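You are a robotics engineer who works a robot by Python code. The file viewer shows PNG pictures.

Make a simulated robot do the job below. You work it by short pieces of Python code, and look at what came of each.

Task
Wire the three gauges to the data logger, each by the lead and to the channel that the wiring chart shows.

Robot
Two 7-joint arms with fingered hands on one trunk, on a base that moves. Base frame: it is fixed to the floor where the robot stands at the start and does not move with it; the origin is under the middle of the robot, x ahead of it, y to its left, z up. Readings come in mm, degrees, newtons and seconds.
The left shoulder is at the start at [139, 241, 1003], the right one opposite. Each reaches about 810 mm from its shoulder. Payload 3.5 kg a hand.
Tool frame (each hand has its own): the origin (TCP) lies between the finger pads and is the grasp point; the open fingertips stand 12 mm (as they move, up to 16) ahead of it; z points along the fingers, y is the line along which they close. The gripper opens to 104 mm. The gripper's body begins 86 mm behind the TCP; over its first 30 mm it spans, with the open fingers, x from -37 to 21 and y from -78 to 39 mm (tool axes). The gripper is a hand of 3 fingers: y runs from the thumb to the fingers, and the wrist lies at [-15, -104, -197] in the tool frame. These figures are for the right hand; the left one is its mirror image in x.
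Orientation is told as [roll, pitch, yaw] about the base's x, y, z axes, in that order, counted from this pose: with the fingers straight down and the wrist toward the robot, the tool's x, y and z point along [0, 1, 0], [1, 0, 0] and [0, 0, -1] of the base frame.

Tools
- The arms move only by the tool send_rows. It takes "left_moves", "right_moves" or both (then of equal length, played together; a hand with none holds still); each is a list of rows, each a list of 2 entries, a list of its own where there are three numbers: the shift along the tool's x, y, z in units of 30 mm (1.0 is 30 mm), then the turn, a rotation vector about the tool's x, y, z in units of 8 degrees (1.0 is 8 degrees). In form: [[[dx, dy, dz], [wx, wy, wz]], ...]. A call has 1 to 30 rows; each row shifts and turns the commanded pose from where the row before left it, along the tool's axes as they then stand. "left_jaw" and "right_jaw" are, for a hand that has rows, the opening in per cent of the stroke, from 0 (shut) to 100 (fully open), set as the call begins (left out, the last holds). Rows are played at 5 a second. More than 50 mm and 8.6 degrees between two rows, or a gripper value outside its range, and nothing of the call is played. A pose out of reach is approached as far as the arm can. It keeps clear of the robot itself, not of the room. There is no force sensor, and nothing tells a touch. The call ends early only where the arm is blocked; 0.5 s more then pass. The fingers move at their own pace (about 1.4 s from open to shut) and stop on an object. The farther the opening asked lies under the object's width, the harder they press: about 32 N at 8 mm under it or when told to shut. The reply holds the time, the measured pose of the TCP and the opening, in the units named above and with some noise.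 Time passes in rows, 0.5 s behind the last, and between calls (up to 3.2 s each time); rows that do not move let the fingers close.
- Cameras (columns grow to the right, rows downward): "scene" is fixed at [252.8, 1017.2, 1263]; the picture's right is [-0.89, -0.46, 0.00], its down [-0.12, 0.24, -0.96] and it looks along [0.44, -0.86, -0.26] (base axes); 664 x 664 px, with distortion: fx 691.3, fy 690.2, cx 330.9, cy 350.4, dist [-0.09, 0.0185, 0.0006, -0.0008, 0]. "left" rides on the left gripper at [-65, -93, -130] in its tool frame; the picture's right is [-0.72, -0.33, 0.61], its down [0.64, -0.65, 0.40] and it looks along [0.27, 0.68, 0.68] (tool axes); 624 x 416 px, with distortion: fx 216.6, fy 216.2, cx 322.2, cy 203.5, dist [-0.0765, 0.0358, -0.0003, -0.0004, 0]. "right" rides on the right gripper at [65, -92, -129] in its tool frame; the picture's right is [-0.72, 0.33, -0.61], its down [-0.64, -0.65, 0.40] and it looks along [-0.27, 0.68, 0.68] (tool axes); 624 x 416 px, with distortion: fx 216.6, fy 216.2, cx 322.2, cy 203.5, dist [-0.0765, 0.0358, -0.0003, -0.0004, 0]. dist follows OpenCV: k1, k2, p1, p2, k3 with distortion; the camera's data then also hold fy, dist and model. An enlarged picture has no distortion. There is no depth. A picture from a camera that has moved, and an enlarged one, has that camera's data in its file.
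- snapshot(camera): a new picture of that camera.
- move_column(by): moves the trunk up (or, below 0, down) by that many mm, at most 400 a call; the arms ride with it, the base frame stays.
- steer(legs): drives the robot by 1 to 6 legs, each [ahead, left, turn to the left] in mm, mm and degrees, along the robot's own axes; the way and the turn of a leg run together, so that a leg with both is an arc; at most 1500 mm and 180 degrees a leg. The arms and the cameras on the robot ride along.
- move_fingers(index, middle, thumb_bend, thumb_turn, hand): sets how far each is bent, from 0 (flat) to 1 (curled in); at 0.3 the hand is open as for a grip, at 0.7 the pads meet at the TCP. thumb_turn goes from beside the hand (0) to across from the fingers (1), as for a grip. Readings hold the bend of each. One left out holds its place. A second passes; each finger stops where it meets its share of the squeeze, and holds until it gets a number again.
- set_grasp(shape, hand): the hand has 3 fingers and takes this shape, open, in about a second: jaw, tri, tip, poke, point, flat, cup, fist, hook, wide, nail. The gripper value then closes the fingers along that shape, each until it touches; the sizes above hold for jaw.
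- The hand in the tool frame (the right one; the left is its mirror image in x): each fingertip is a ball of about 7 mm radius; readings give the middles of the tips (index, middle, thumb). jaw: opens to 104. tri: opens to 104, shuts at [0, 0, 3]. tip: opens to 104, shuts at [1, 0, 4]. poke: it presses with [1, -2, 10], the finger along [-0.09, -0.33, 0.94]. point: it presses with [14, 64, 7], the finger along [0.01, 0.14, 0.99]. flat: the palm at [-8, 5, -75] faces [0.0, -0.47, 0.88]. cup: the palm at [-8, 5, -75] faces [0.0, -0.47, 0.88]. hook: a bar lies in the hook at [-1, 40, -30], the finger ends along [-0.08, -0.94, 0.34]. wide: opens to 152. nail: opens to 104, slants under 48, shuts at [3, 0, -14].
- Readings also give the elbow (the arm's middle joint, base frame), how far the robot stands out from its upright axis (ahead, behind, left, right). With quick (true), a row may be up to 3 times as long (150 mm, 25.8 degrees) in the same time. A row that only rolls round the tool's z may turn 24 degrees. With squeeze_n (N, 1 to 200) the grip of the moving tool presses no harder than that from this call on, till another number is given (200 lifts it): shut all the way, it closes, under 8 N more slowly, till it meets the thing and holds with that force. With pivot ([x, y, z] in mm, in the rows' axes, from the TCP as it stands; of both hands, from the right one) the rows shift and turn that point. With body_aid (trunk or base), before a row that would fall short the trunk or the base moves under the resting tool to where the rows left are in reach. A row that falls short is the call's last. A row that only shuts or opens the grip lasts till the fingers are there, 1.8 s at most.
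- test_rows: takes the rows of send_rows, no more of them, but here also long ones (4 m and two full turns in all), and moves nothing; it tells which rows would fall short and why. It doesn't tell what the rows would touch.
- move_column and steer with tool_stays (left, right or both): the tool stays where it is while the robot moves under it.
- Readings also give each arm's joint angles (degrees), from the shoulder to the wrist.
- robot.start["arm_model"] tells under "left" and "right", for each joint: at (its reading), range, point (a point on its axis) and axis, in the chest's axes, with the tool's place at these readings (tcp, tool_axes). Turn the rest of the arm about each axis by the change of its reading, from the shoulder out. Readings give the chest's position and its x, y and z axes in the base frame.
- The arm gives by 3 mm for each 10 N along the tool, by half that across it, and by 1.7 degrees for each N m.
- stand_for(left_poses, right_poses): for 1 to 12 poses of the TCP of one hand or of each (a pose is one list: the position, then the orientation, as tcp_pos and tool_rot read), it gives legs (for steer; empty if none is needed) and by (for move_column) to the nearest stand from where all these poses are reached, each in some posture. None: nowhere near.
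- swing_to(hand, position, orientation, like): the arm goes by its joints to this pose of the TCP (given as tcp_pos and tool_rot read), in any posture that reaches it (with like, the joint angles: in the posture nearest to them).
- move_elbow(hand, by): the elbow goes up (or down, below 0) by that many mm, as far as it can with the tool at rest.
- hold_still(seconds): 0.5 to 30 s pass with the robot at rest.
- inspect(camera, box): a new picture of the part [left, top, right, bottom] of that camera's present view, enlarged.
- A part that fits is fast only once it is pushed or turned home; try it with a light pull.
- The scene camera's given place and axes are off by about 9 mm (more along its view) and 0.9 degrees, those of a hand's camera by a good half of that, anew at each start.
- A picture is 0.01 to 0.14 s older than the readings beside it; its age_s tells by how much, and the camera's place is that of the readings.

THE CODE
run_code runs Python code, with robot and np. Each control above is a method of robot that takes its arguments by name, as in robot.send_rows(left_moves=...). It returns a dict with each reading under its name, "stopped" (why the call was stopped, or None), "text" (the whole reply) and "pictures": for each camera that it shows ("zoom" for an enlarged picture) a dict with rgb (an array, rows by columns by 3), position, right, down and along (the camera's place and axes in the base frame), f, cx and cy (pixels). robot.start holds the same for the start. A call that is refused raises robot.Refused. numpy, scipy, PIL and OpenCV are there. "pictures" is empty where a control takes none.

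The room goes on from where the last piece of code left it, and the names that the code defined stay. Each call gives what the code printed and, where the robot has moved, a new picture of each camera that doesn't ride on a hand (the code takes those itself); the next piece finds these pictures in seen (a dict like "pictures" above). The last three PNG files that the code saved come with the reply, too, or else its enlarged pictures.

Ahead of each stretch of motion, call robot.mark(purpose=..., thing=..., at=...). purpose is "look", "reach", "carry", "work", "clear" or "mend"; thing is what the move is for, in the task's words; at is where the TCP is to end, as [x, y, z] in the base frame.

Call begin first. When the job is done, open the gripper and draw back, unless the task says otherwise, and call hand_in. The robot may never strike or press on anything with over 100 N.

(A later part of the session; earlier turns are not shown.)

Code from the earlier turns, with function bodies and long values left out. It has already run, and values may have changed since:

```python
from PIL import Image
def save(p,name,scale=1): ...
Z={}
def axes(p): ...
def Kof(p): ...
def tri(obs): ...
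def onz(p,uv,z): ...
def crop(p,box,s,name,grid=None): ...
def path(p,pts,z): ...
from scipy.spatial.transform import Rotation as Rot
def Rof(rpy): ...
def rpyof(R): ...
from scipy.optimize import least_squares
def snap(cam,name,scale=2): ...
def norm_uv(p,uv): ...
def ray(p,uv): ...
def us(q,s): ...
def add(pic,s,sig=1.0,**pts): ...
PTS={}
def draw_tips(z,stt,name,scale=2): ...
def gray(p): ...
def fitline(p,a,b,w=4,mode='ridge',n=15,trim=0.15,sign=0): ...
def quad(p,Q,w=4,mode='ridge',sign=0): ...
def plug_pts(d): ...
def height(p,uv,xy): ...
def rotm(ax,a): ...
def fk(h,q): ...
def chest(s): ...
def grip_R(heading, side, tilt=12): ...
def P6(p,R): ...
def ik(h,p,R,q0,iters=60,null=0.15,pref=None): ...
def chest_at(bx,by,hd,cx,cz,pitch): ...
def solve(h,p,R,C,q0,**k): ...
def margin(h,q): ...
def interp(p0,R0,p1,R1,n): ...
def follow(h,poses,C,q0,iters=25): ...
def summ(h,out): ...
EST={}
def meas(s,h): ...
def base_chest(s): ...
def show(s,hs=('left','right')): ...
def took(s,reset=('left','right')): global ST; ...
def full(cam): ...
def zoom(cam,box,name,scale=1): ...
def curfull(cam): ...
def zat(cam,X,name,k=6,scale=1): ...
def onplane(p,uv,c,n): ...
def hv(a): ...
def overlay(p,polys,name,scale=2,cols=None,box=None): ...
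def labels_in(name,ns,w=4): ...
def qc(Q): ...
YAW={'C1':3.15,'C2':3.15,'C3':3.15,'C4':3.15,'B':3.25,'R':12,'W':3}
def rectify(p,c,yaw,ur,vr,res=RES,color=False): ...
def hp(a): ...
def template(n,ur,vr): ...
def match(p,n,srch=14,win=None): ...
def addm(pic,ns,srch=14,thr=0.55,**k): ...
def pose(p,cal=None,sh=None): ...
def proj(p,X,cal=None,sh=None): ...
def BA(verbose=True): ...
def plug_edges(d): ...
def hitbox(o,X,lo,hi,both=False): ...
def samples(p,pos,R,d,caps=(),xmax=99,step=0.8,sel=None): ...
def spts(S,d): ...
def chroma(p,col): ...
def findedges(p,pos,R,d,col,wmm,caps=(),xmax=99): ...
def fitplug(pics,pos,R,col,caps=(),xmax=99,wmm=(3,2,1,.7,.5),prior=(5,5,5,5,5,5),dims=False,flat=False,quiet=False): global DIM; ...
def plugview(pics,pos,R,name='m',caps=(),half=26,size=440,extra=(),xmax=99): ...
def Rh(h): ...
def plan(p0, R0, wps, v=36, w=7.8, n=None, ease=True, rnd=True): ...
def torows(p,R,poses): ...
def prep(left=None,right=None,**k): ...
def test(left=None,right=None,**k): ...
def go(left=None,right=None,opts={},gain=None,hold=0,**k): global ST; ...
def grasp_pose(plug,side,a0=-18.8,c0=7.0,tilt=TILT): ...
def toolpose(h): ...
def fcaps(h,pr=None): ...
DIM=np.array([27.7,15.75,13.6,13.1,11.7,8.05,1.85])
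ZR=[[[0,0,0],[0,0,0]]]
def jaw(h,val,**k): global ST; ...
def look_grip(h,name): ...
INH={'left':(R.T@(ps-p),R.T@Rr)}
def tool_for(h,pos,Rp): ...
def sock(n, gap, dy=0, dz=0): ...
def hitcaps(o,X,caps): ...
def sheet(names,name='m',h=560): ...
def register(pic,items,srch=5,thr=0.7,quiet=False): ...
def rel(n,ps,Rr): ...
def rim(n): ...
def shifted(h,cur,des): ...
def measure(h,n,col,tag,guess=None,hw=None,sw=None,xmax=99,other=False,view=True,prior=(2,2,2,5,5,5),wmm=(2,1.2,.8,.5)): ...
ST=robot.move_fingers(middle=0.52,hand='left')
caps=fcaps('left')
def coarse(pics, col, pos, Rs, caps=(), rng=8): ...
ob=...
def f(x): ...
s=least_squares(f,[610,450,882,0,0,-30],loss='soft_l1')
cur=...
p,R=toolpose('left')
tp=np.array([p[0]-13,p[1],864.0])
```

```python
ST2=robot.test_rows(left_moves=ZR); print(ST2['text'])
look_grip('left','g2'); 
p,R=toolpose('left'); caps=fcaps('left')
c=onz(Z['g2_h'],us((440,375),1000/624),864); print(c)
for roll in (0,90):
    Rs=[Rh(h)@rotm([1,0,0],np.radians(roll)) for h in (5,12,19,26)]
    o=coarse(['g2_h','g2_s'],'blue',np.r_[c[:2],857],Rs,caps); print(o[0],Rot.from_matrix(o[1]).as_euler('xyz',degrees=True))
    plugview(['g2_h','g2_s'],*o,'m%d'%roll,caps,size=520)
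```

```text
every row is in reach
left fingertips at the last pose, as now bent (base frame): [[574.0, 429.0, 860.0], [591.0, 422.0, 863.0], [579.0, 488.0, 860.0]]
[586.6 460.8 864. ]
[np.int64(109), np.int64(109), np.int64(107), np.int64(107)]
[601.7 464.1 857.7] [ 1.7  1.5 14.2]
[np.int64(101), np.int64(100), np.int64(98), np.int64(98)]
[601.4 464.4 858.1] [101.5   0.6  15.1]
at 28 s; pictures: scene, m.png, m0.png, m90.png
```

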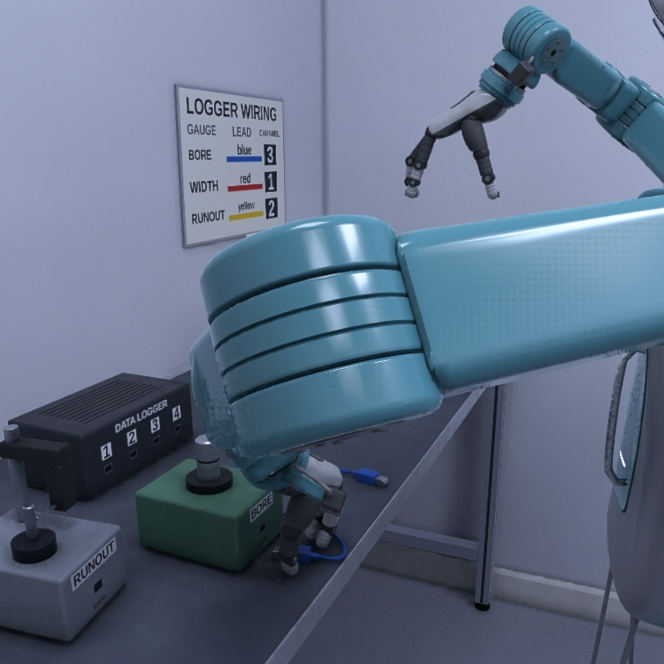

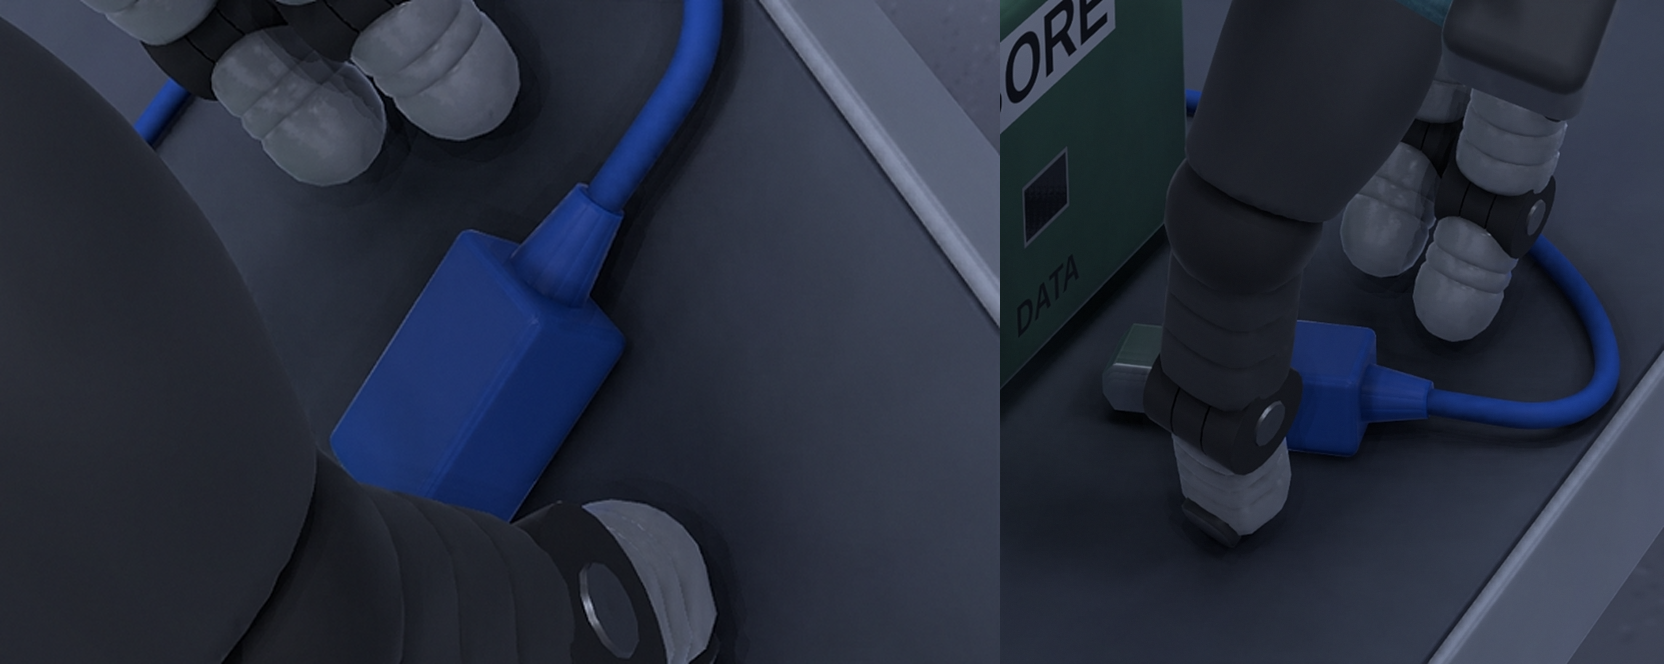

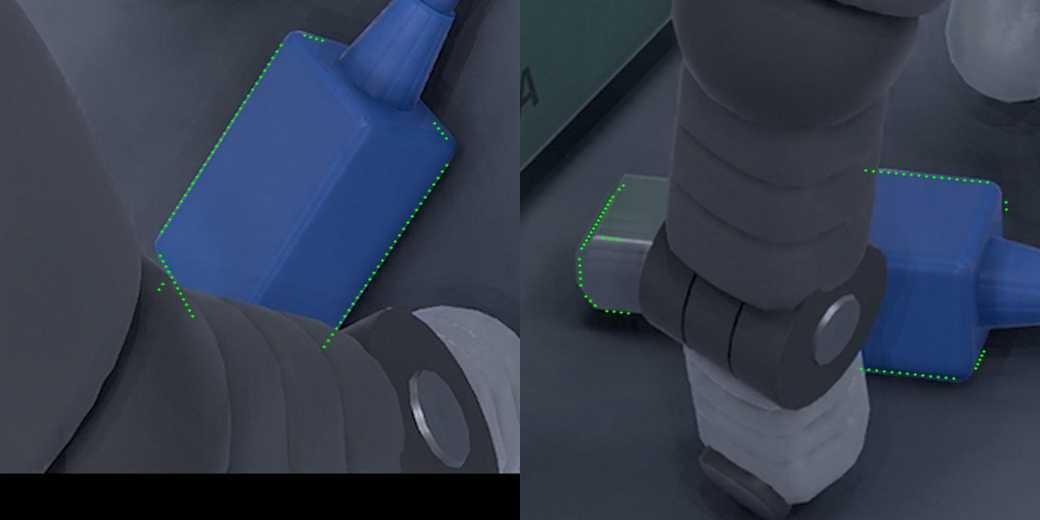

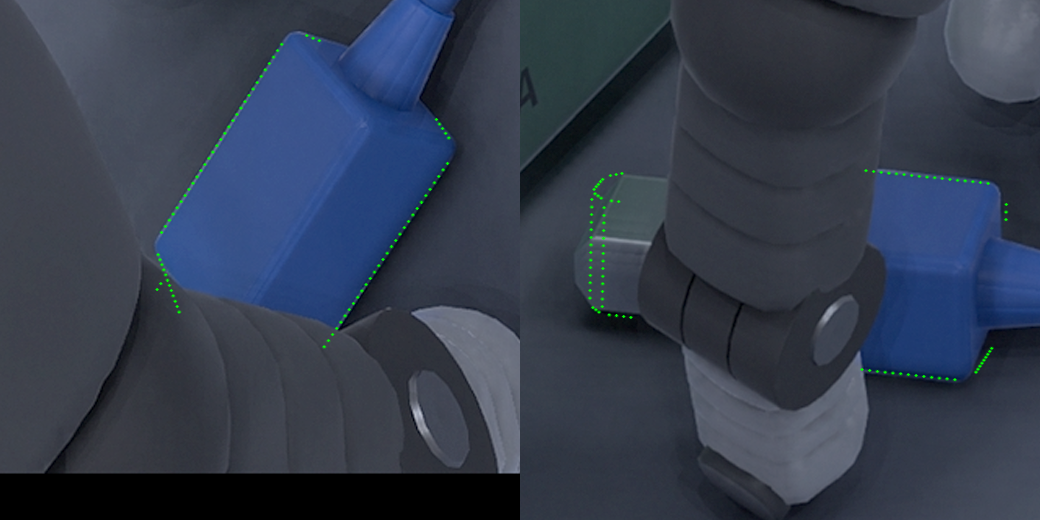

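```python
TILT=5
pl=fitplug(['g2_h','g2_s'],[601.7,464.1,857.5],Rh(14.2),'blue',caps=caps,flat=True,wmm=(1,.6))
gp,gR=grasp_pose((np.r_[pl[0][:2],856.4],pl[1]),-1,a0=-18.0,c0=6.7,tilt=TILT); gp=gp+gR[:,1]*0.4; print(gp)
EST['left']=(toolpose('left')[0],EST['left'][1])
robot.mark(purpose='mend',thing='blue lead, grip the plug anew',at=[float(v) for v in gp])
go(left=[((gp+EST['left'][0])/2+[0,0,2],grip_R(9,-1,6.5)),(gp,gR)],v=4,w=4,opts=dict(left_jaw=36))
jaw('left',12); print(ST['left_bend'])
look_grip('left','g3')
p,R=toolpose('left'); caps=fcaps('left')
cur=fitplug(['g3_h','g3_s'],*pl,'blue',caps=caps,wmm=(2.5,1.5,1,.6,.5),prior=(2,2,2,4,4,4))
def tips_on(h,cur):
    p,R=toolpose(h); ps,Rr=cur; print('tips in plug frame',[(np.round(Rr.T@(p+R@np.array(t)-ps),1)).tolist() for t in ST[h+'_fingertips']])
    INH[h]=(R.T@(ps-p),R.T@Rr); print('in hand',INH[h][0],Rot.from_matrix(INH[h][1]).as_euler('xyz',degrees=True))
tips_on('left',cur)
```

```text
plug [601.78, 464.49, 858.03] roll,pitch,head [1.78, 0.27, 15.58] n [73, 83] med 0.116 sd [0.15, 0.3, 0.24, 0.86, 0.7, 0.94]
[584.5 459.3 863.1]
left meas-cmd [-0.2  1.3 -0.6] [-0.1  0.1 -0.1]
t 29.3 stopped None base [141.0, 282.9, 0.1] chest [186.5, 282.8, 1209.9] out [495.0, 240.0, 543.0, 540.0]
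left [584.3, 460.6, 862.5] [5.1, -0.1, -74.3] w 38.0 q [100.4, 53.2, -123.7, 110.2, 93.5, -23.8, -27.5] elb [406.5, 749.3, 1203.0] tips [[-6.1, 25.6, 3.7], [11.5, 26.6, 4.0], [0.3, -27.0, 3.2]]
["left joints allow a turn about the tool's z of: [170.0, 0.0]"]
t 30.8 stopped None base [141.0, 283.0, 0.1] chest [186.4, 282.8, 1209.9] out [495.0, 240.0, 543.0, 540.0]
left [584.3, 460.4, 863.0] [5.1, -0.2, -74.3] w 14.3 q [100.4, 53.2, -123.7, 110.3, 93.5, -23.8, -27.5] elb [407.3, 750.6, 1202.3] tips [[-7.0, 12.5, 3.6], [11.5, 13.8, 2.9], [-0.6, -11.9, 1.4]]
["left joints allow a turn about the tool's z of: [170.0, 0.0]"]
[0.66, 0.65, 0.64, 1.0]
plug [602.96, 462.16, 856.42] roll,pitch,head [2.39, 0.22, 14.82] n [37, 132] med 0.069 sd [0.09, 0.29, 0.19, 0.65, 0.3, 0.45]
tips in plug frame [[-25.0, -10.1, 3.6], [-6.6, -11.0, 6.0], [-19.2, 14.5, 5.3]]
in hand [17.7  2.6  9. ] [-177.5   -5.3    0.9]
at 31 s; pictures: scene, m.png
```

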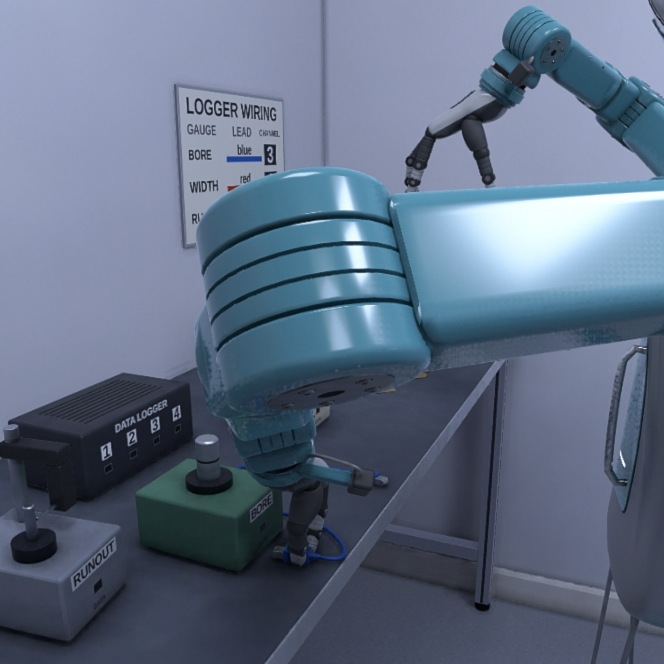

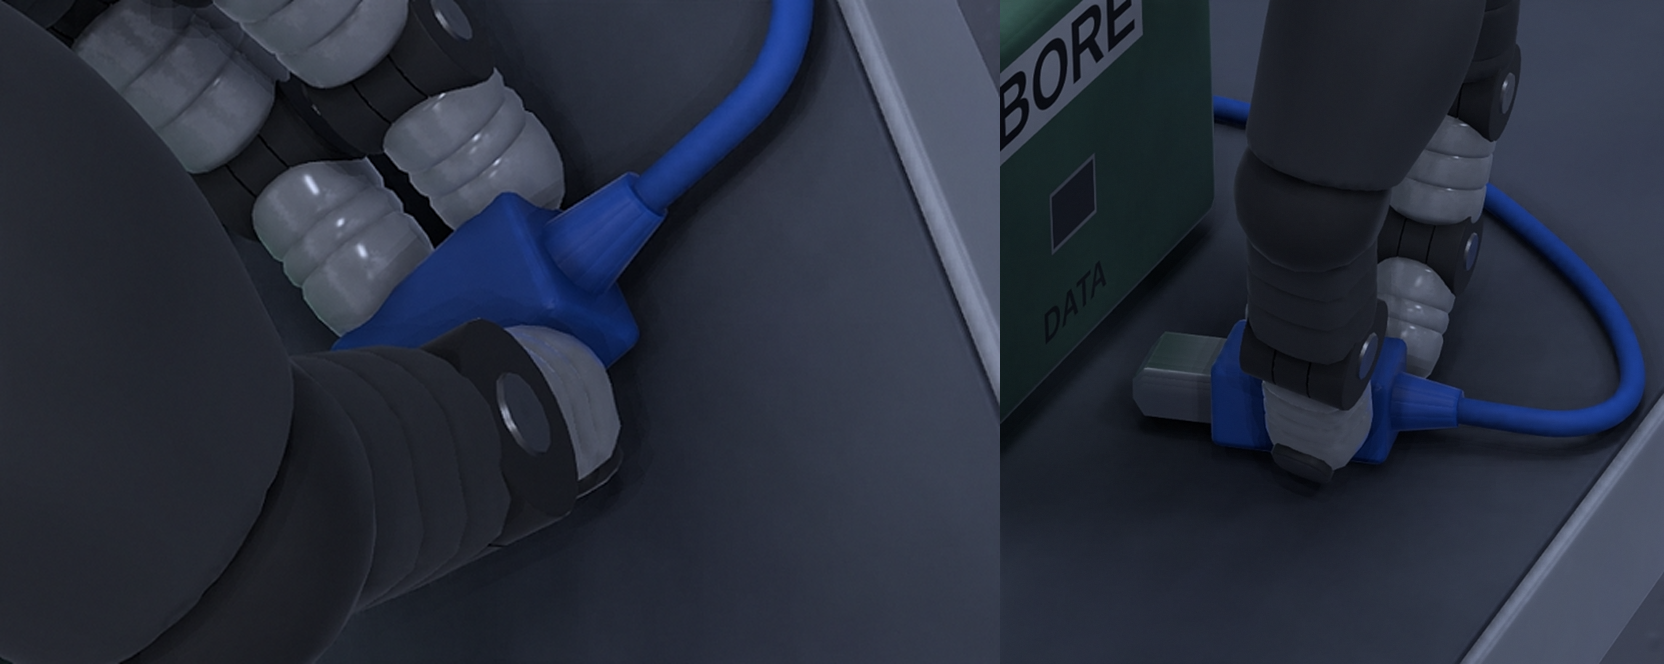

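```python
cur=(cur[0],Rh(15)); des=sock('B',6)
tp,tR=shifted('left',cur,des)
robot.mark(purpose='carry',thing='blue lead, plug to the BORE gauge',at=[float(v) for v in tp])
go(left=[(EST['left'][0]+[0,0,14],grip_R(11,-1,5)),(tp,tR)],v=9,w=4)
cur=measure('left','B','blue','i4',guess=des); tips_on('left',cur)
```

```text
left meas-cmd [-1.   1.2 -0.1] [-0.1  0.2 -0.2]
t 32.3 stopped None base [141.0, 283.0, 0.1] chest [186.5, 282.8, 1209.9] out [497.0, 240.0, 543.0, 540.0]
left [590.5, 464.4, 887.9] [5.2, -0.1, -85.9] w 14.6 q [97.8, 54.2, -114.6, 105.4, 111.7, -35.8, -53.9] elb [402.3, 753.4, 1197.9] tips [[-6.4, 13.3, 3.3], [10.9, 13.0, 2.3], [-0.8, -13.2, 2.2]]
["left joints allow a turn about the tool's z of: [160.0, -10.0]"]
 reg i4_h B ((-28, -14), (14, 34)) 0.48 [0.61, 0.24]
 reg i4_h B ((-13, -4), (-23, -11)) 0.27 [0.88, -2.34]
 reg i4_s B ((-30, 0), (12, 34)) 0.98 [0.06, -0.03]
 reg i4_s B ((-14, 0), (-22, -10)) 0.94 [0.04, -0.05]
 shot [-0.02, 0.01, 0.02, 0.0, -0.0, -0.0]
plug [612.55, 462.09, 879.22] roll,pitch,head [0.23, 0.03, 3.94] n [29, 97] med 0.046 sd [0.14, 0.23, 0.16, 0.6, 0.27, 0.42]
in hand [19.9  2.9 10.8] [-179.7   -5.2    0.2]
tip rel. socket (in,left,up) [-3.58, -0.21, -2.09] roll,pitch(down+),yaw [0.23, 0.03, 0.65]
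tips in plug frame [[-26.9, -10.5, 5.1], [-9.7, -10.1, 7.7], [-21.5, 16.0, 6.6]]
in hand [19.9  2.9 10.8] [-179.7   -5.2    0.2]
at 32 s; pictures: scene, m.png
```

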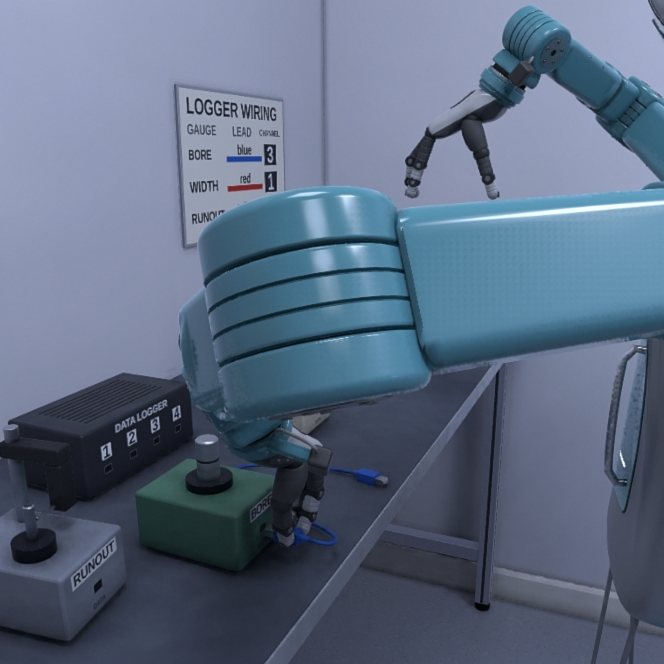

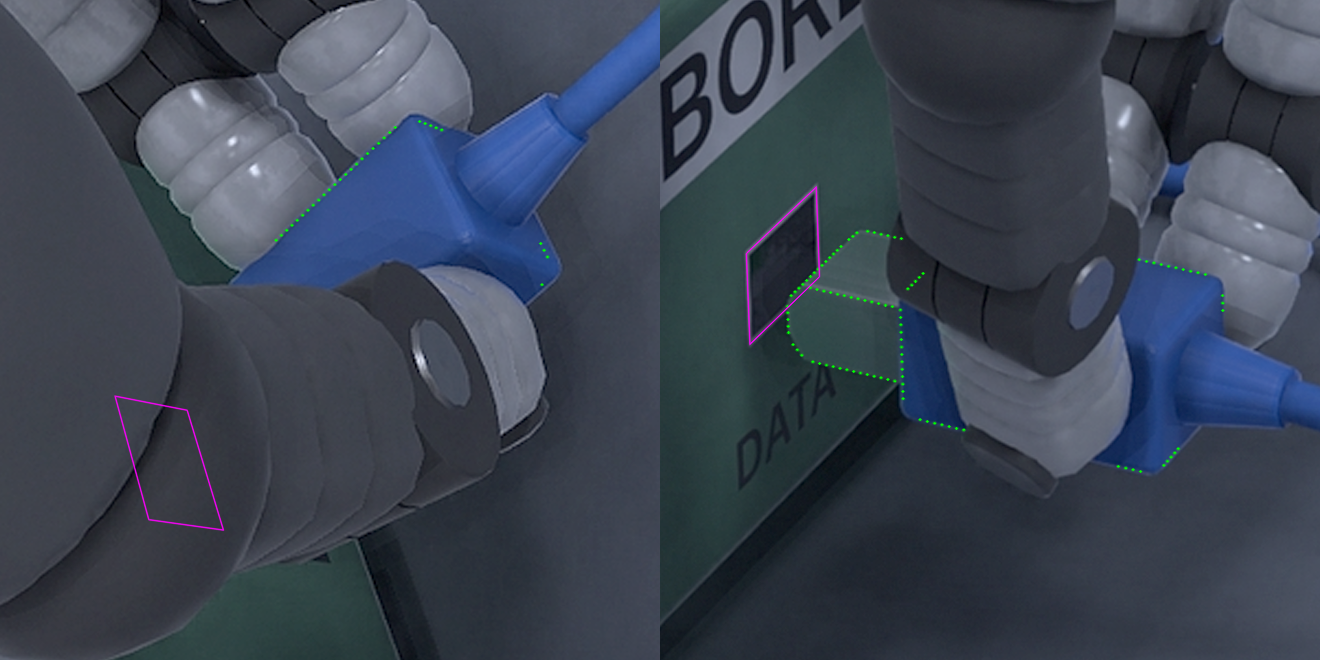

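```python
zat('right',PTS['B']-[22,0,0],'i4_o',5,0)
register('i4_o',[('B',((0,28),(14,34))),('B',((-12,14),(-22,-10)))],thr=0.6)
Z['i4_h']['shot']
caps=fcaps('left')
plugview(['i4_o'],*cur,'m',(),size=800,half=45,extra=[rim('B')]);
zoom('left',[230,215,400,330],'w0',2);
```

```text
reg i4_o B ((0, 28), (14, 34)) 0.98 [-0.03, -0.45]
 reg i4_o B ((-12, 14), (-22, -10)) 0.2 [-1.17, -4.85]
 shot [0.01, -0.14, -0.05, 0.01, -0.0, 0.01]
at 32 s; pictures: m.png, w0.png
```

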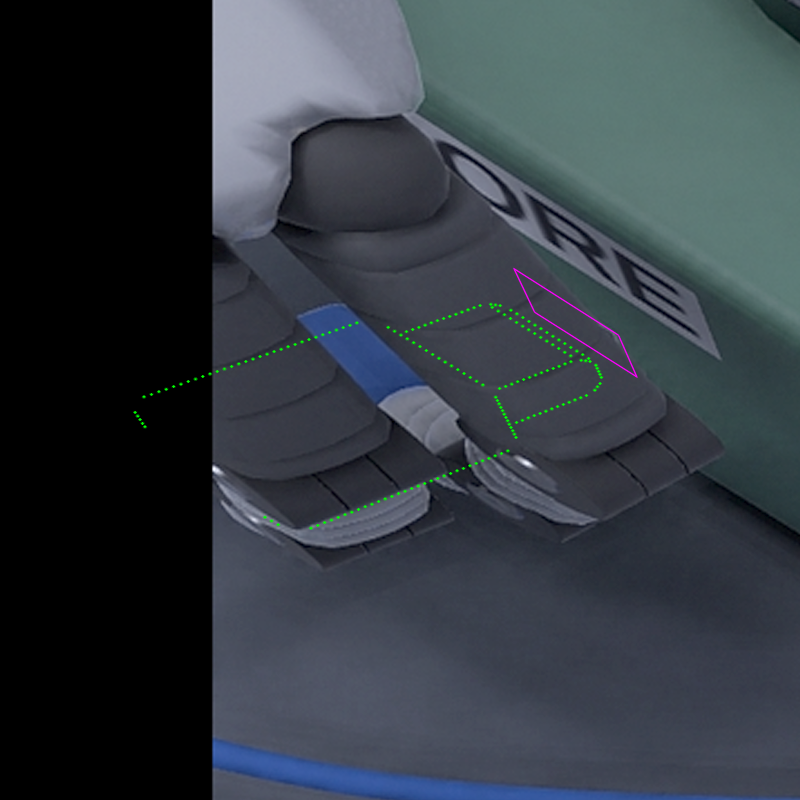

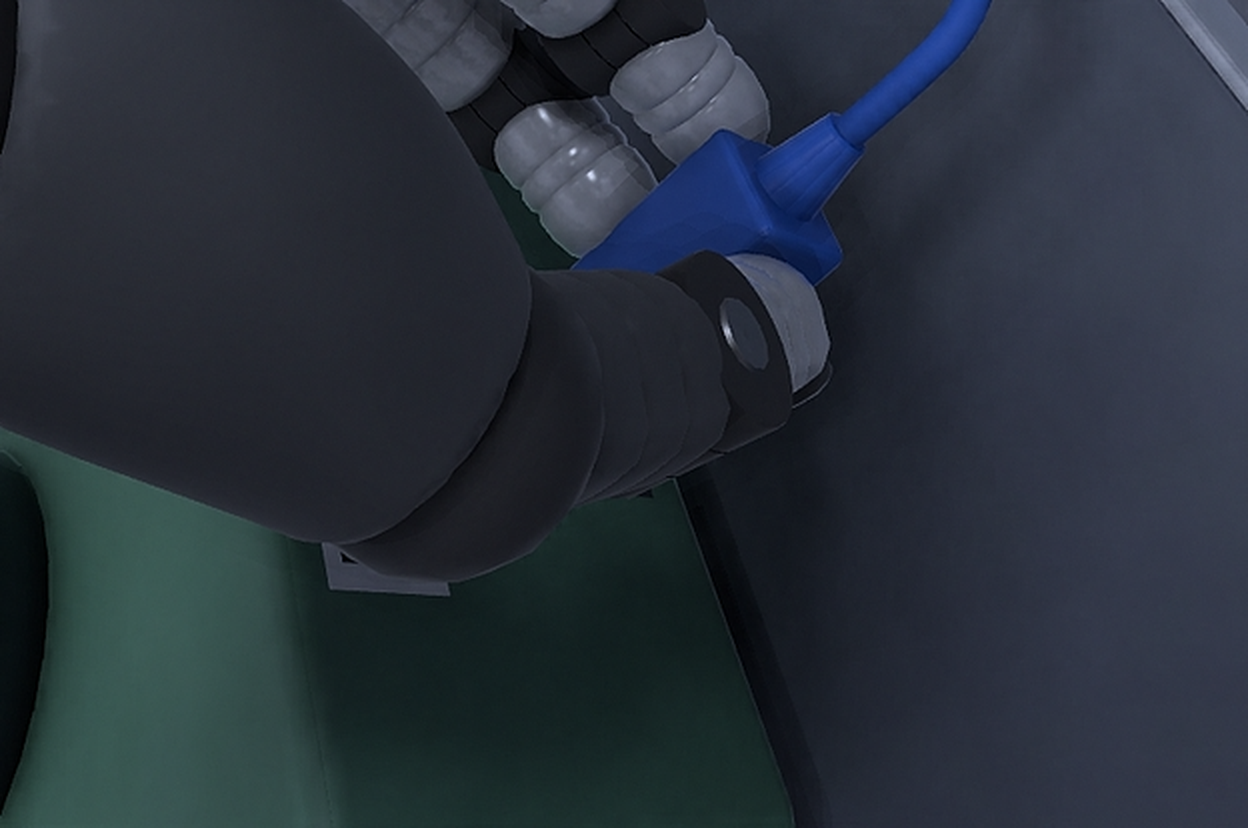

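```python
def fitplug(pics,pos,R,col,caps=(),xmax=99,wmm=(3,2,1,.7,.5),prior=(5,5,5,5,5,5),flat=False,quiet=False,loose=(),lsig=0.8):
    pos0=np.array(pos,float);R0=R.copy(); loose=[n for n in loose if n in pics]; x=np.zeros(6+3*len(loose))
    if flat: prior=(prior[0],prior[1],prior[2],0.3,0.3,prior[5])
    un=lambda x:(pos0+R0@x[:3],R0@Rot.from_rotvec(np.radians(x[3:6])).as_matrix())
    off=lambda x,n:x[6+3*loose.index(n):9+3*loose.index(n)] if n in loose else 0
    cp=lambda n:caps.get(n,()) if isinstance(caps,dict) else caps
    for w in wmm:
        pos,R=un(x); F=[(n,findedges(Z[n],pos+off(x,n),R,DIM,col,w,cp(n),xmax)) for n in pics]; cnt=[len(f_[1]) for f_ in F]
        F=[(n,spts([e[0] for e in fe],DIM)[0],np.array([e[1] for e in fe]),np.array([e[2] for e in fe]),np.array([e[3] for e in fe])) for n,fe in F if fe]
        def f(y):
            pos,R=un(y); r=[((proj(Z[n],pos+off(y,n)+X@R.T)-uv)*nn).sum(1)/k/0.25 for n,X,uv,nn,k in F]
            return np.concatenate(r+[y[:6]/np.array(prior),y[6:]/lsig])
        s=least_squares(f,x,loss='cauchy',f_scale=max(1,w*1.5)); x=s.x
    pos,R=un(x); e=Rot.from_matrix(R).as_euler('xyz',degrees=True)
    global LOOSE; LOOSE={n:off(x,n) for n in loose}
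    if not quiet: print('plug',np.round(pos,2).tolist(),'roll,pitch,head',np.round(e,2).tolist(),'n',cnt,'med',round(np.median(np.abs(s.fun))*.25,3),'sd',np.round(np.sqrt(np.diag(np.linalg.pinv(s.jac.T@s.jac)))[:6],2).tolist(),'loose',np.round(x[6:],2).tolist())
    return pos,R
def views(pics,pos,R,caps=(),name='m',**k):
    cp=lambda n:caps.get(n,()) if isinstance(caps,dict) else caps
    Image.fromarray(np.hstack([plugview([n],pos+LOOSE.get(n,0),R,None,cp(n),size=660 if len(pics)<3 else 540,**k) for n in pics])).save(name+'.png')
d=ray(Z['i4_s'],proj(Z['i4_s'],cur[0])[0])[1]
pics=['i4_h','i4_s','i4_o']; cd={'i4_h':caps,'i4_s':caps}
cur=fitplug(pics,cur[0]-2.2*d,cur[1],'blue',caps=cd,wmm=(1.2,.8,.5),prior=(2,2,2,3,3,3),loose=['i4_h'])
rel('B',*cur); tips_on('left',cur); views(pics,*cur,cd,half=32,extra=[rim('B')])
```

```text
plug [610.88, 464.68, 881.02] roll,pitch,head [0.41, 0.19, 3.73] n [35, 96, 20] med 0.045 sd [0.1, 0.16, 0.11, 0.57, 0.25, 0.41] loose [-0.3, -1.08, 0.26]
tip rel. socket (in,left,up) [-5.1, 2.42, -0.33] roll,pitch(down+),yaw [0.41, 0.19, 0.44]
tips in plug frame [[-25.3, -13.3, 3.3], [-8.2, -12.8, 5.9], [-20.0, 13.3, 4.7]]
in hand [18.6  0.2  8.9] [-179.5   -5.4    0.4]
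at 32 s; pictures: m.png
```

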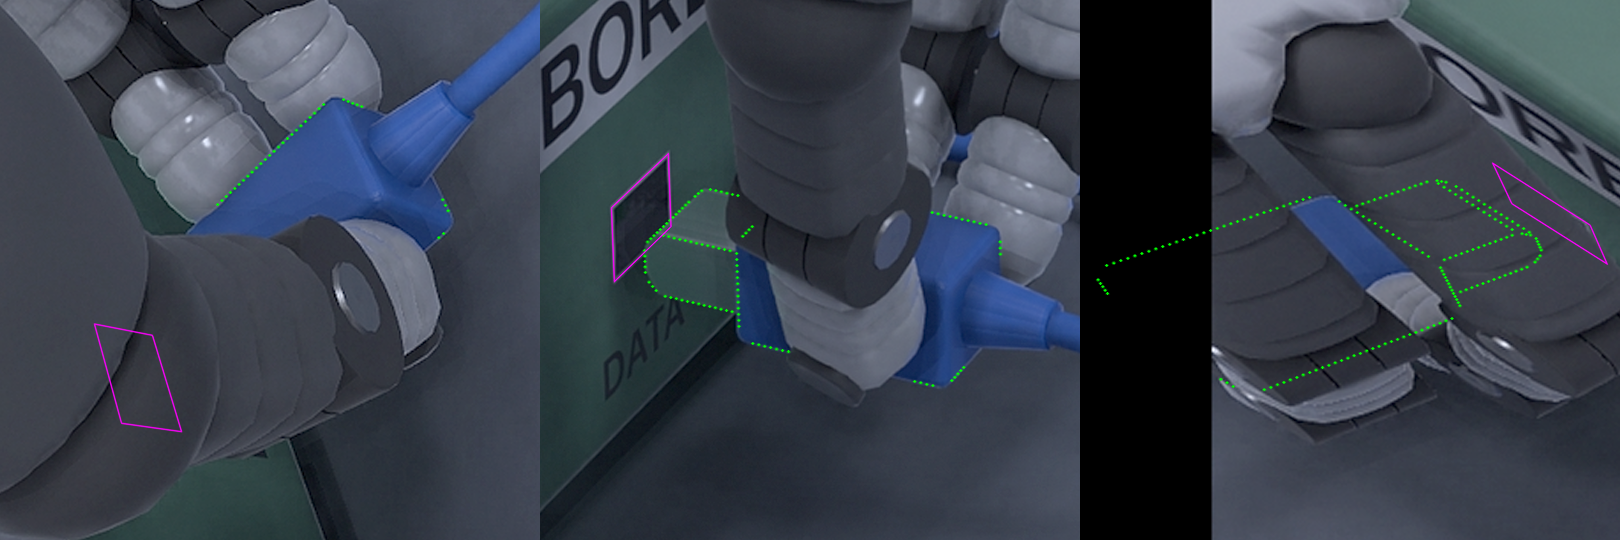

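```python
def measure(h,n,col,tag,guess,ow=None,hw=None,sw=None,xmax=99,prior=(1.5,1.5,1.5,3,3,3),wmm=(1.5,1,.7,.5),ocaps=False,use=('h','s','o'),ok=5):
    oh='left' if h=='right' else 'right'
    caps=fcaps(h); X=guess[0]-2*hv(YAW[n]); sgn=-1 if h=='left' else 1
    if hw is None: hw=[(n,(tuple(sorted((sgn*14,sgn*28))),(14,34)))]
    if sw is None: sw=[(n,((-30,0),(12,34))),(n,((-14,0),(-22,-10)))]
    pics=[];loose=[];cd={}
    for u,cam,k,w in (('h',h,4,hw),('s','scene',6,sw),('o',oh,ok,ow)):
        if u not in use: continue
        nm=tag+'_'+u; zat(cam,X,nm,k,0); pics.append(nm)
        if not(w and register(nm,w,thr=0.8)): loose.append(nm)
        cd[nm]=caps if (u!='o' or ocaps) else ()
    cur=fitplug(pics,*guess,col,caps=cd,wmm=wmm,prior=prior,xmax=xmax,loose=loose)
    rel(n,*cur); tips_on(h,cur); views(pics,*cur,cd,half=32,extra=[rim(n)],xmax=xmax)
    return cur
des=sock('B',1.5)
go(left=[shifted('left',(cur[0],Rh(YAW['B'])),des)],v=3)
OWB=[('B',((0,28),(14,34)))]
cur=measure('left','B','blue','i5',des,OWB)
```

```text
left meas-cmd [-0.5 -0.9 -0.5] [-0.1  0.2 -0.2]
t 33.2 stopped None base [141.0, 283.0, 0.1] chest [186.5, 282.8, 1209.9] out [500.0, 240.0, 541.0, 540.0]
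left [594.7, 460.2, 887.8] [5.2, -0.1, -85.9] w 14.7 q [97.6, 53.4, -114.3, 104.6, 111.9, -35.8, -53.8] elb [405.1, 749.6, 1198.1] tips [[-5.0, 12.8, 3.6], [9.5, 14.1, 2.7], [-1.2, -13.7, 2.3]]
["left joints allow a turn about the tool's z of: [160.0, -10.0]"]
 reg i5_h B ((-28, -14), (14, 34)) 0.51 [-0.24, 0.63]
 reg i5_s B ((-30, 0), (12, 34)) 0.98 [0.02, 0.02]
 reg i5_s B ((-14, 0), (-22, -10)) 0.96 [0.0, 0.03]
 shot [-0.01, 0.01, -0.0, -0.0, -0.0, -0.0]
 reg i5_o B ((0, 28), (14, 34)) 0.89 [-0.02, -0.43]
 shot [0.0, -0.13, -0.05, 0.01, -0.0, 0.01]
plug [614.21, 462.11, 880.69] roll,pitch,head [-0.38, 0.14, 4.2] n [34, 97, 25] med 0.041 sd [0.09, 0.11, 0.09, 0.57, 0.26, 0.4] loose [-0.37, -0.28, 0.44]
tip rel. socket (in,left,up) [-1.93, -0.22, -0.65] roll,pitch(down+),yaw [-0.38, 0.14, 0.91]
tips in plug frame [[-23.8, -12.8, 3.5], [-9.4, -14.1, 5.8], [-20.1, 13.7, 5.3]]
in hand [18.3 -0.   9.4] [179.7  -5.3  -0.1]
at 33 s; pictures: scene, m.png
```

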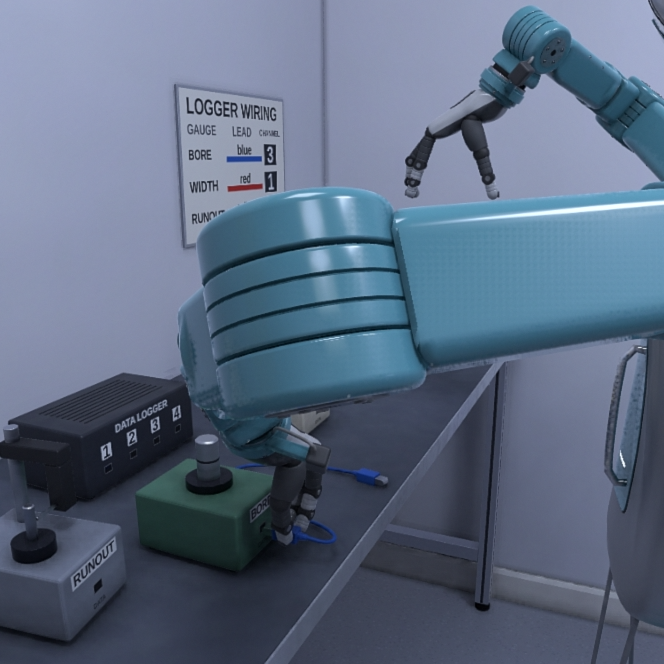

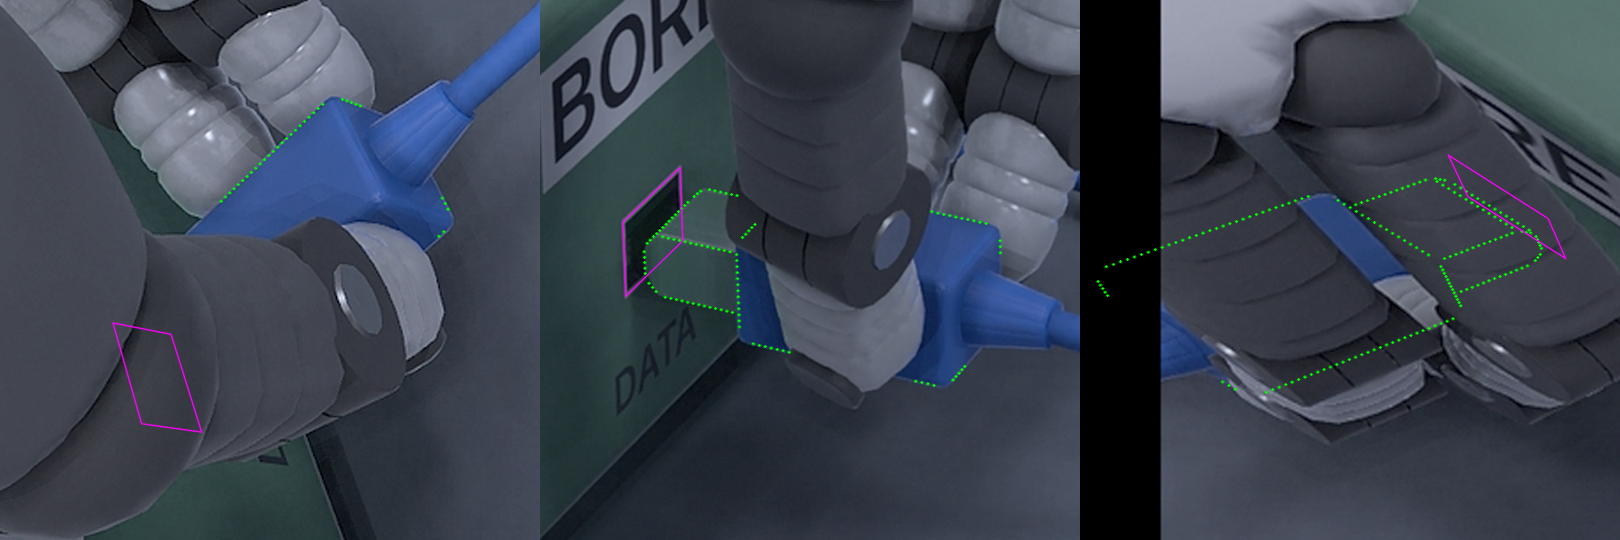

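```python
robot.mark(purpose='work',thing='blue lead, push the plug into the BORE gauge',at=[float(v) for v in EST['left'][0]+15*hv(YAW['B'])])
c1=(cur[0]+[0,-0.1,0],Rh(YAW['B']))
des=sock('B',-7)
go(left=[shifted('left',c1,sock('B',0.7)),shifted('left',c1,des)],v=2.5,rnd=False)
cur=measure('left','B','blue','i6',des,OWB,xmax=5)
```

```text
left meas-cmd [-2.9  0.3  0.2] [-0.1  0.  -0.1]
t 34.9 stopped None base [141.0, 283.0, 0.1] chest [186.1, 282.8, 1209.9] out [507.0, 240.0, 538.0, 540.0]
left [601.2, 462.4, 889.1] [5.0, -0.1, -86.0] w 14.2 q [97.0, 52.7, -113.2, 102.7, 113.3, -36.9, -55.2] elb [410.4, 747.1, 1193.9] tips [[-6.3, 13.1, 4.4], [11.0, 13.1, 3.5], [-2.1, -14.3, 3.1]]
["left joints allow a turn about the tool's z of: [150.0, -10.0]"]
 reg i6_h B ((-28, -14), (14, 34)) 0.0 None
 reg i6_s B ((-30, 0), (12, 34)) 0.98 [-0.0, 0.02]
 reg i6_s B ((-14, 0), (-22, -10)) 0.96 [-0.03, 0.04]
 shot [-0.0, 0.01, -0.01, -0.0, 0.0, -0.0]
 reg i6_o B ((0, 28), (14, 34)) 0.09 [4.05, -3.13]
plug [623.23, 463.05, 881.53] roll,pitch,head [4.23, 2.41, 4.58] n [26, 23, 8] med 0.04 sd [0.92, 0.6, 0.42, 2.01, 1.41, 1.45] loose [-1.92, 0.4, -2.64, 0.37, -0.2, -0.08]
tip rel. socket (in,left,up) [7.13, 0.29, -0.33] roll,pitch(down+),yaw [4.23, 2.41, 1.29]
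tips in plug frame [[-26.7, -12.0, 1.9], [-9.7, -11.9, 5.0], [-22.4, 15.4, 1.7]]
in hand [19.9  0.7  8.8] [-175.6   -7.4   -0.6]
at 35 s; pictures: scene, m.png
```

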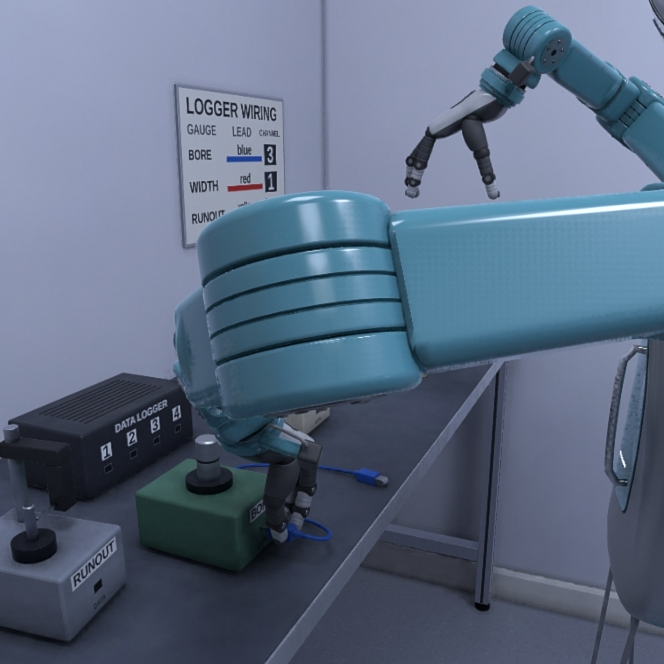

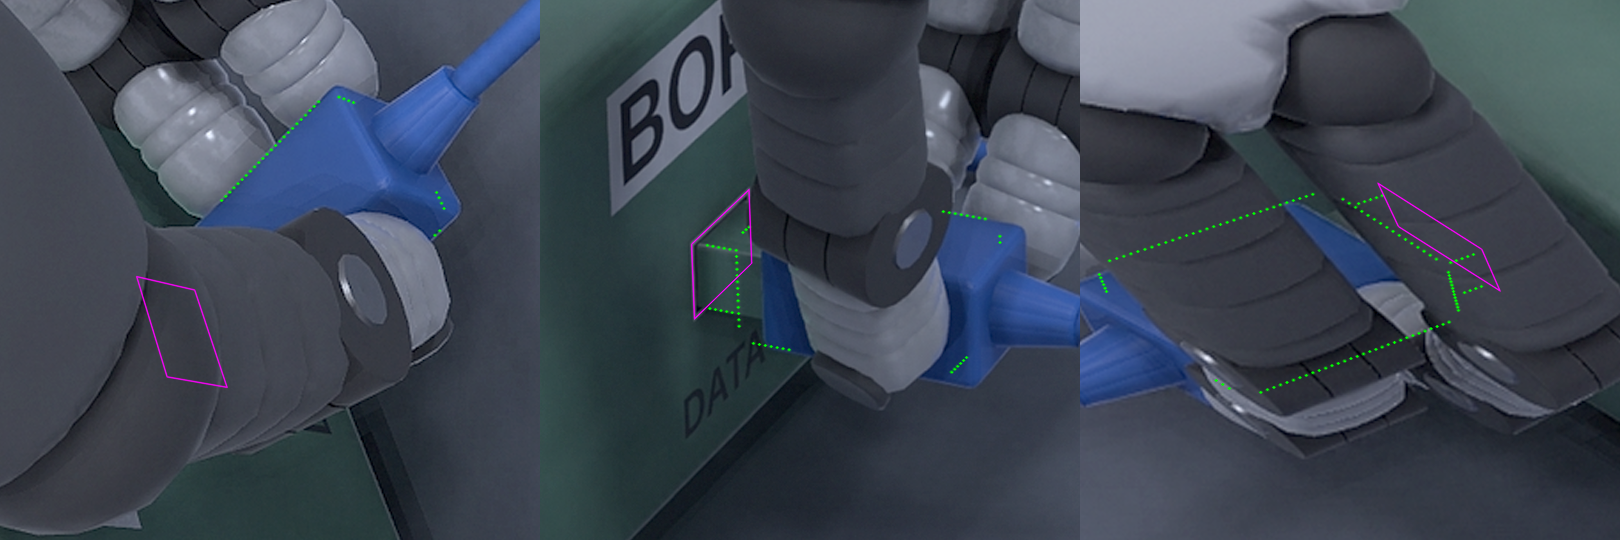

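```python
pics=['i6_h','i6_s','i6_o']; cd={'i6_h':fcaps('left'),'i6_s':fcaps('left')}
cur=fitplug(pics,*sock('B',-3.5),'blue',caps=cd,wmm=(1.5,1,.7,.5),prior=(1.5,1,1,3,3,3),xmax=8,loose=['i6_h'])
rel('B',*cur); tips_on('left',cur); views(pics,*cur,cd,half=32,extra=[rim('B')],xmax=9)
z=zat('scene',PTS['B']-[8,0,0],'w1',12,0); a=z['rgb'].astype(float); Image.fromarray(np.uint8(255*np.clip(a/130,0,1)**0.8)).resize((1000,1000),Image.BICUBIC).save('m2.png')
```

```text
plug [620.17, 462.56, 881.56] roll,pitch,head [0.36, 0.41, 6.35] n [37, 57, 24] med 0.043 sd [0.07, 0.1, 0.09, 0.87, 0.31, 0.32] loose [-0.96, 1.92, -1.22]
tip rel. socket (in,left,up) [4.03, 0.38, 0.16] roll,pitch(down+),yaw [0.36, 0.41, 3.06]
tips in plug frame [[-23.9, -11.1, 2.0], [-6.8, -11.8, 4.5], [-18.7, 16.1, 3.5]]
in hand [16.9  1.   8.5] [-179.3   -5.4   -2.4]
at 35 s; pictures: m.png, m2.png
```

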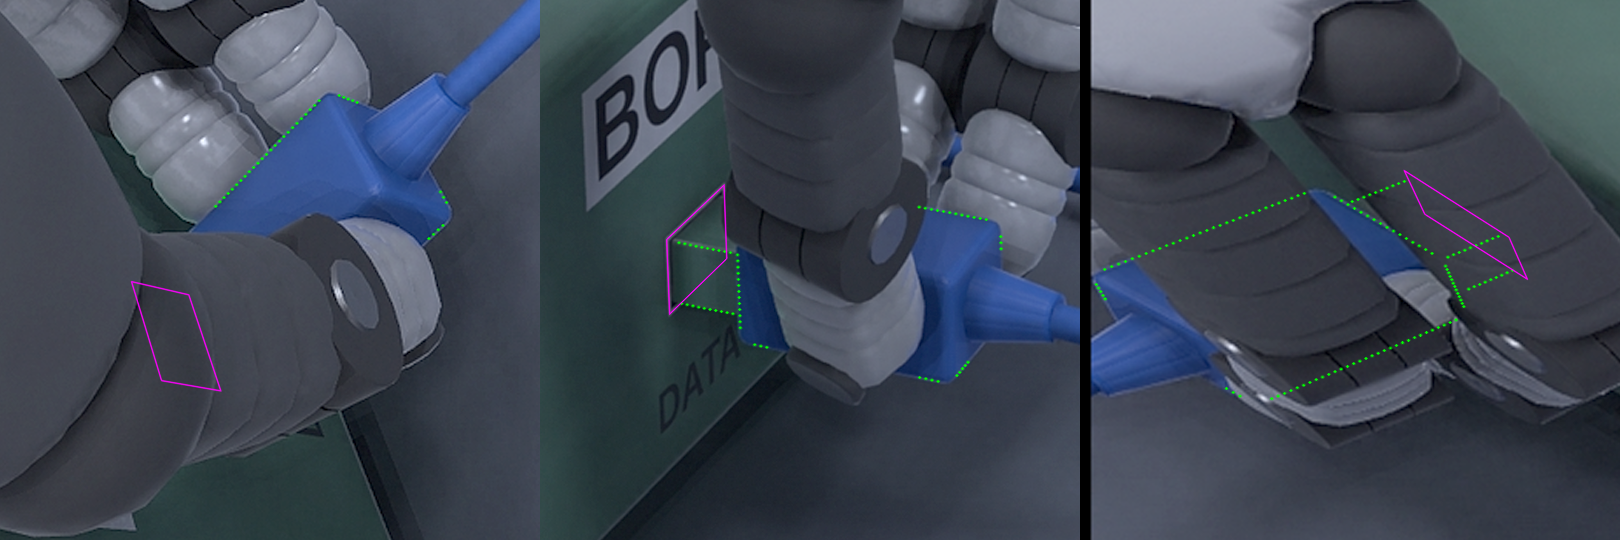

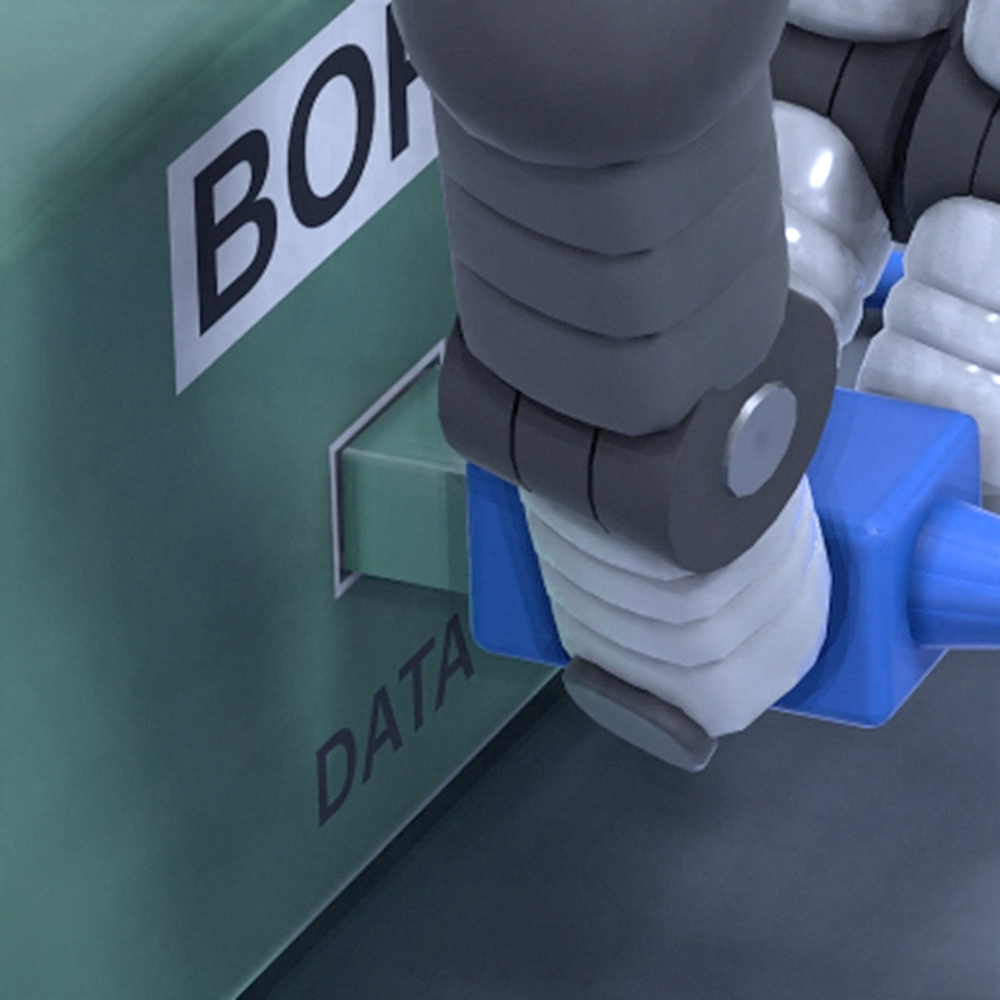

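```python
def nudge(h,n,din=0,dl=0,du=0,yaw=0,v=2.5,opts={}):
    p,R=EST[h]; return go(**{h:[(p+din*hv(YAW[n])+dl*hv(YAW[n]+90)+[0,0,du],Rh(yaw)@R)]},v=v,opts=opts,gain=0)
def depth(h,n,col,tag,d0,d1,use=('h','s','o'),ow=None,sw=None,ocaps=False,ok=5):
    oh='left' if h=='right' else 'right'
    caps=fcaps(h); X=PTS[n]-10*hv(YAW[n]); pics=[];loose=[];cd={}
    if sw is None: sw=[(n,((-30,-8),(12,34)))]
    for u,cam,k,w in (('h',h,4,None),('s','scene',6,sw),('o',oh,ok,ow)):
        if u not in use: continue
        nm=tag+'_'+u; zat(cam,X,nm,k,0); pics.append(nm)
        if w: register(nm,w,thr=0.8)
        if u=='h': loose.append(nm)
        cd[nm]=caps if (u!='o' or ocaps) else ()
    best=None
    for d in np.arange(d0,d1+.1,1.5):
        try: ps,Rr=fitplug(pics,*sock(n,-d),col,caps=cd,wmm=(1.2,.7,.5),prior=(1.5,.7,.7,2,2,3),xmax=12.5-d,loose=loose,quiet=True,lsig=1.2)
        except Exception as e: continue
        sc=0
        for pic in pics:
            o=ps+LOOSE.get(pic,0); fe=findedges(Z[pic],o,Rr,DIM,col,0.6,cd[pic],0)
            if fe:
                X_,_=spts([e[0] for e in fe],DIM); uv=proj(Z[pic],o+X_@Rr.T)
                sc+=(np.abs(((uv-np.array([e[1] for e in fe]))*np.array([e[2] for e in fe])).sum(1)/np.array([e[3] for e in fe]))<0.2).sum()
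        if best is None or sc>best[0]: best=(sc,ps,Rr,d)
    cur=fitplug(pics,best[1],best[2],col,caps=cd,wmm=(1.2,.7,.5),prior=(1.5,.7,.7,2,2,3),xmax=12.5-best[3],loose=loose,lsig=1.2)
    tip,e=rel(n,*cur); print('gap body-face',round(DIM[3]-tip[0],2)); tips_on(h,cur); views(pics,*cur,cd,half=32,extra=[rim(n)],xmax=max(0,12.5-tip[0]))
    return cur
nudge('left','B',6,1.0)
cur=depth('left','B','blue','i7',4,12)
```

```text
left meas-cmd [-3.3 -1.3 -0.8] [-0.  -0.3  0.1]
t 36.2 stopped None base [141.0, 283.0, 0.1] chest [185.4, 282.3, 1210.1] out [513.0, 240.0, 535.0, 541.0]
left [606.7, 462.2, 888.1] [4.7, 0.0, -86.2] w 14.9 q [96.4, 52.2, -112.3, 100.9, 114.7, -38.1, -56.8] elb [409.6, 744.6, 1193.1] tips [[-6.3, 13.1, 4.4], [10.4, 13.6, 3.9], [-2.1, -14.3, 3.1]]
["left joints allow a turn about the tool's z of: [150.0, -10.0]"]
 reg i7_s B ((-30, -8), (12, 34)) 0.97 [0.01, 0.04]
 shot [-0.0, 0.02, -0.0, -0.0, -0.0, -0.0]
plug [621.34, 466.56, 883.53] roll,pitch,head [1.67, 1.22, 3.04] n [44, 53, 15] med 0.044 sd [0.08, 0.14, 0.11, 0.73, 0.34, 0.41] loose [1.11, -2.89, -1.33]
tip rel. socket (in,left,up) [5.45, 3.54, 1.95] roll,pitch(down+),yaw [1.67, 1.22, -0.25]
gap body-face 7.65
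tips in plug frame [[-19.2, -16.3, 0.4], [-2.7, -16.5, 2.6], [-15.6, 11.2, 1.3]]
in hand [13.1 -2.9  6.3] [-178.4   -5.9    0.8]
at 36 s; pictures: scene, m.png
```

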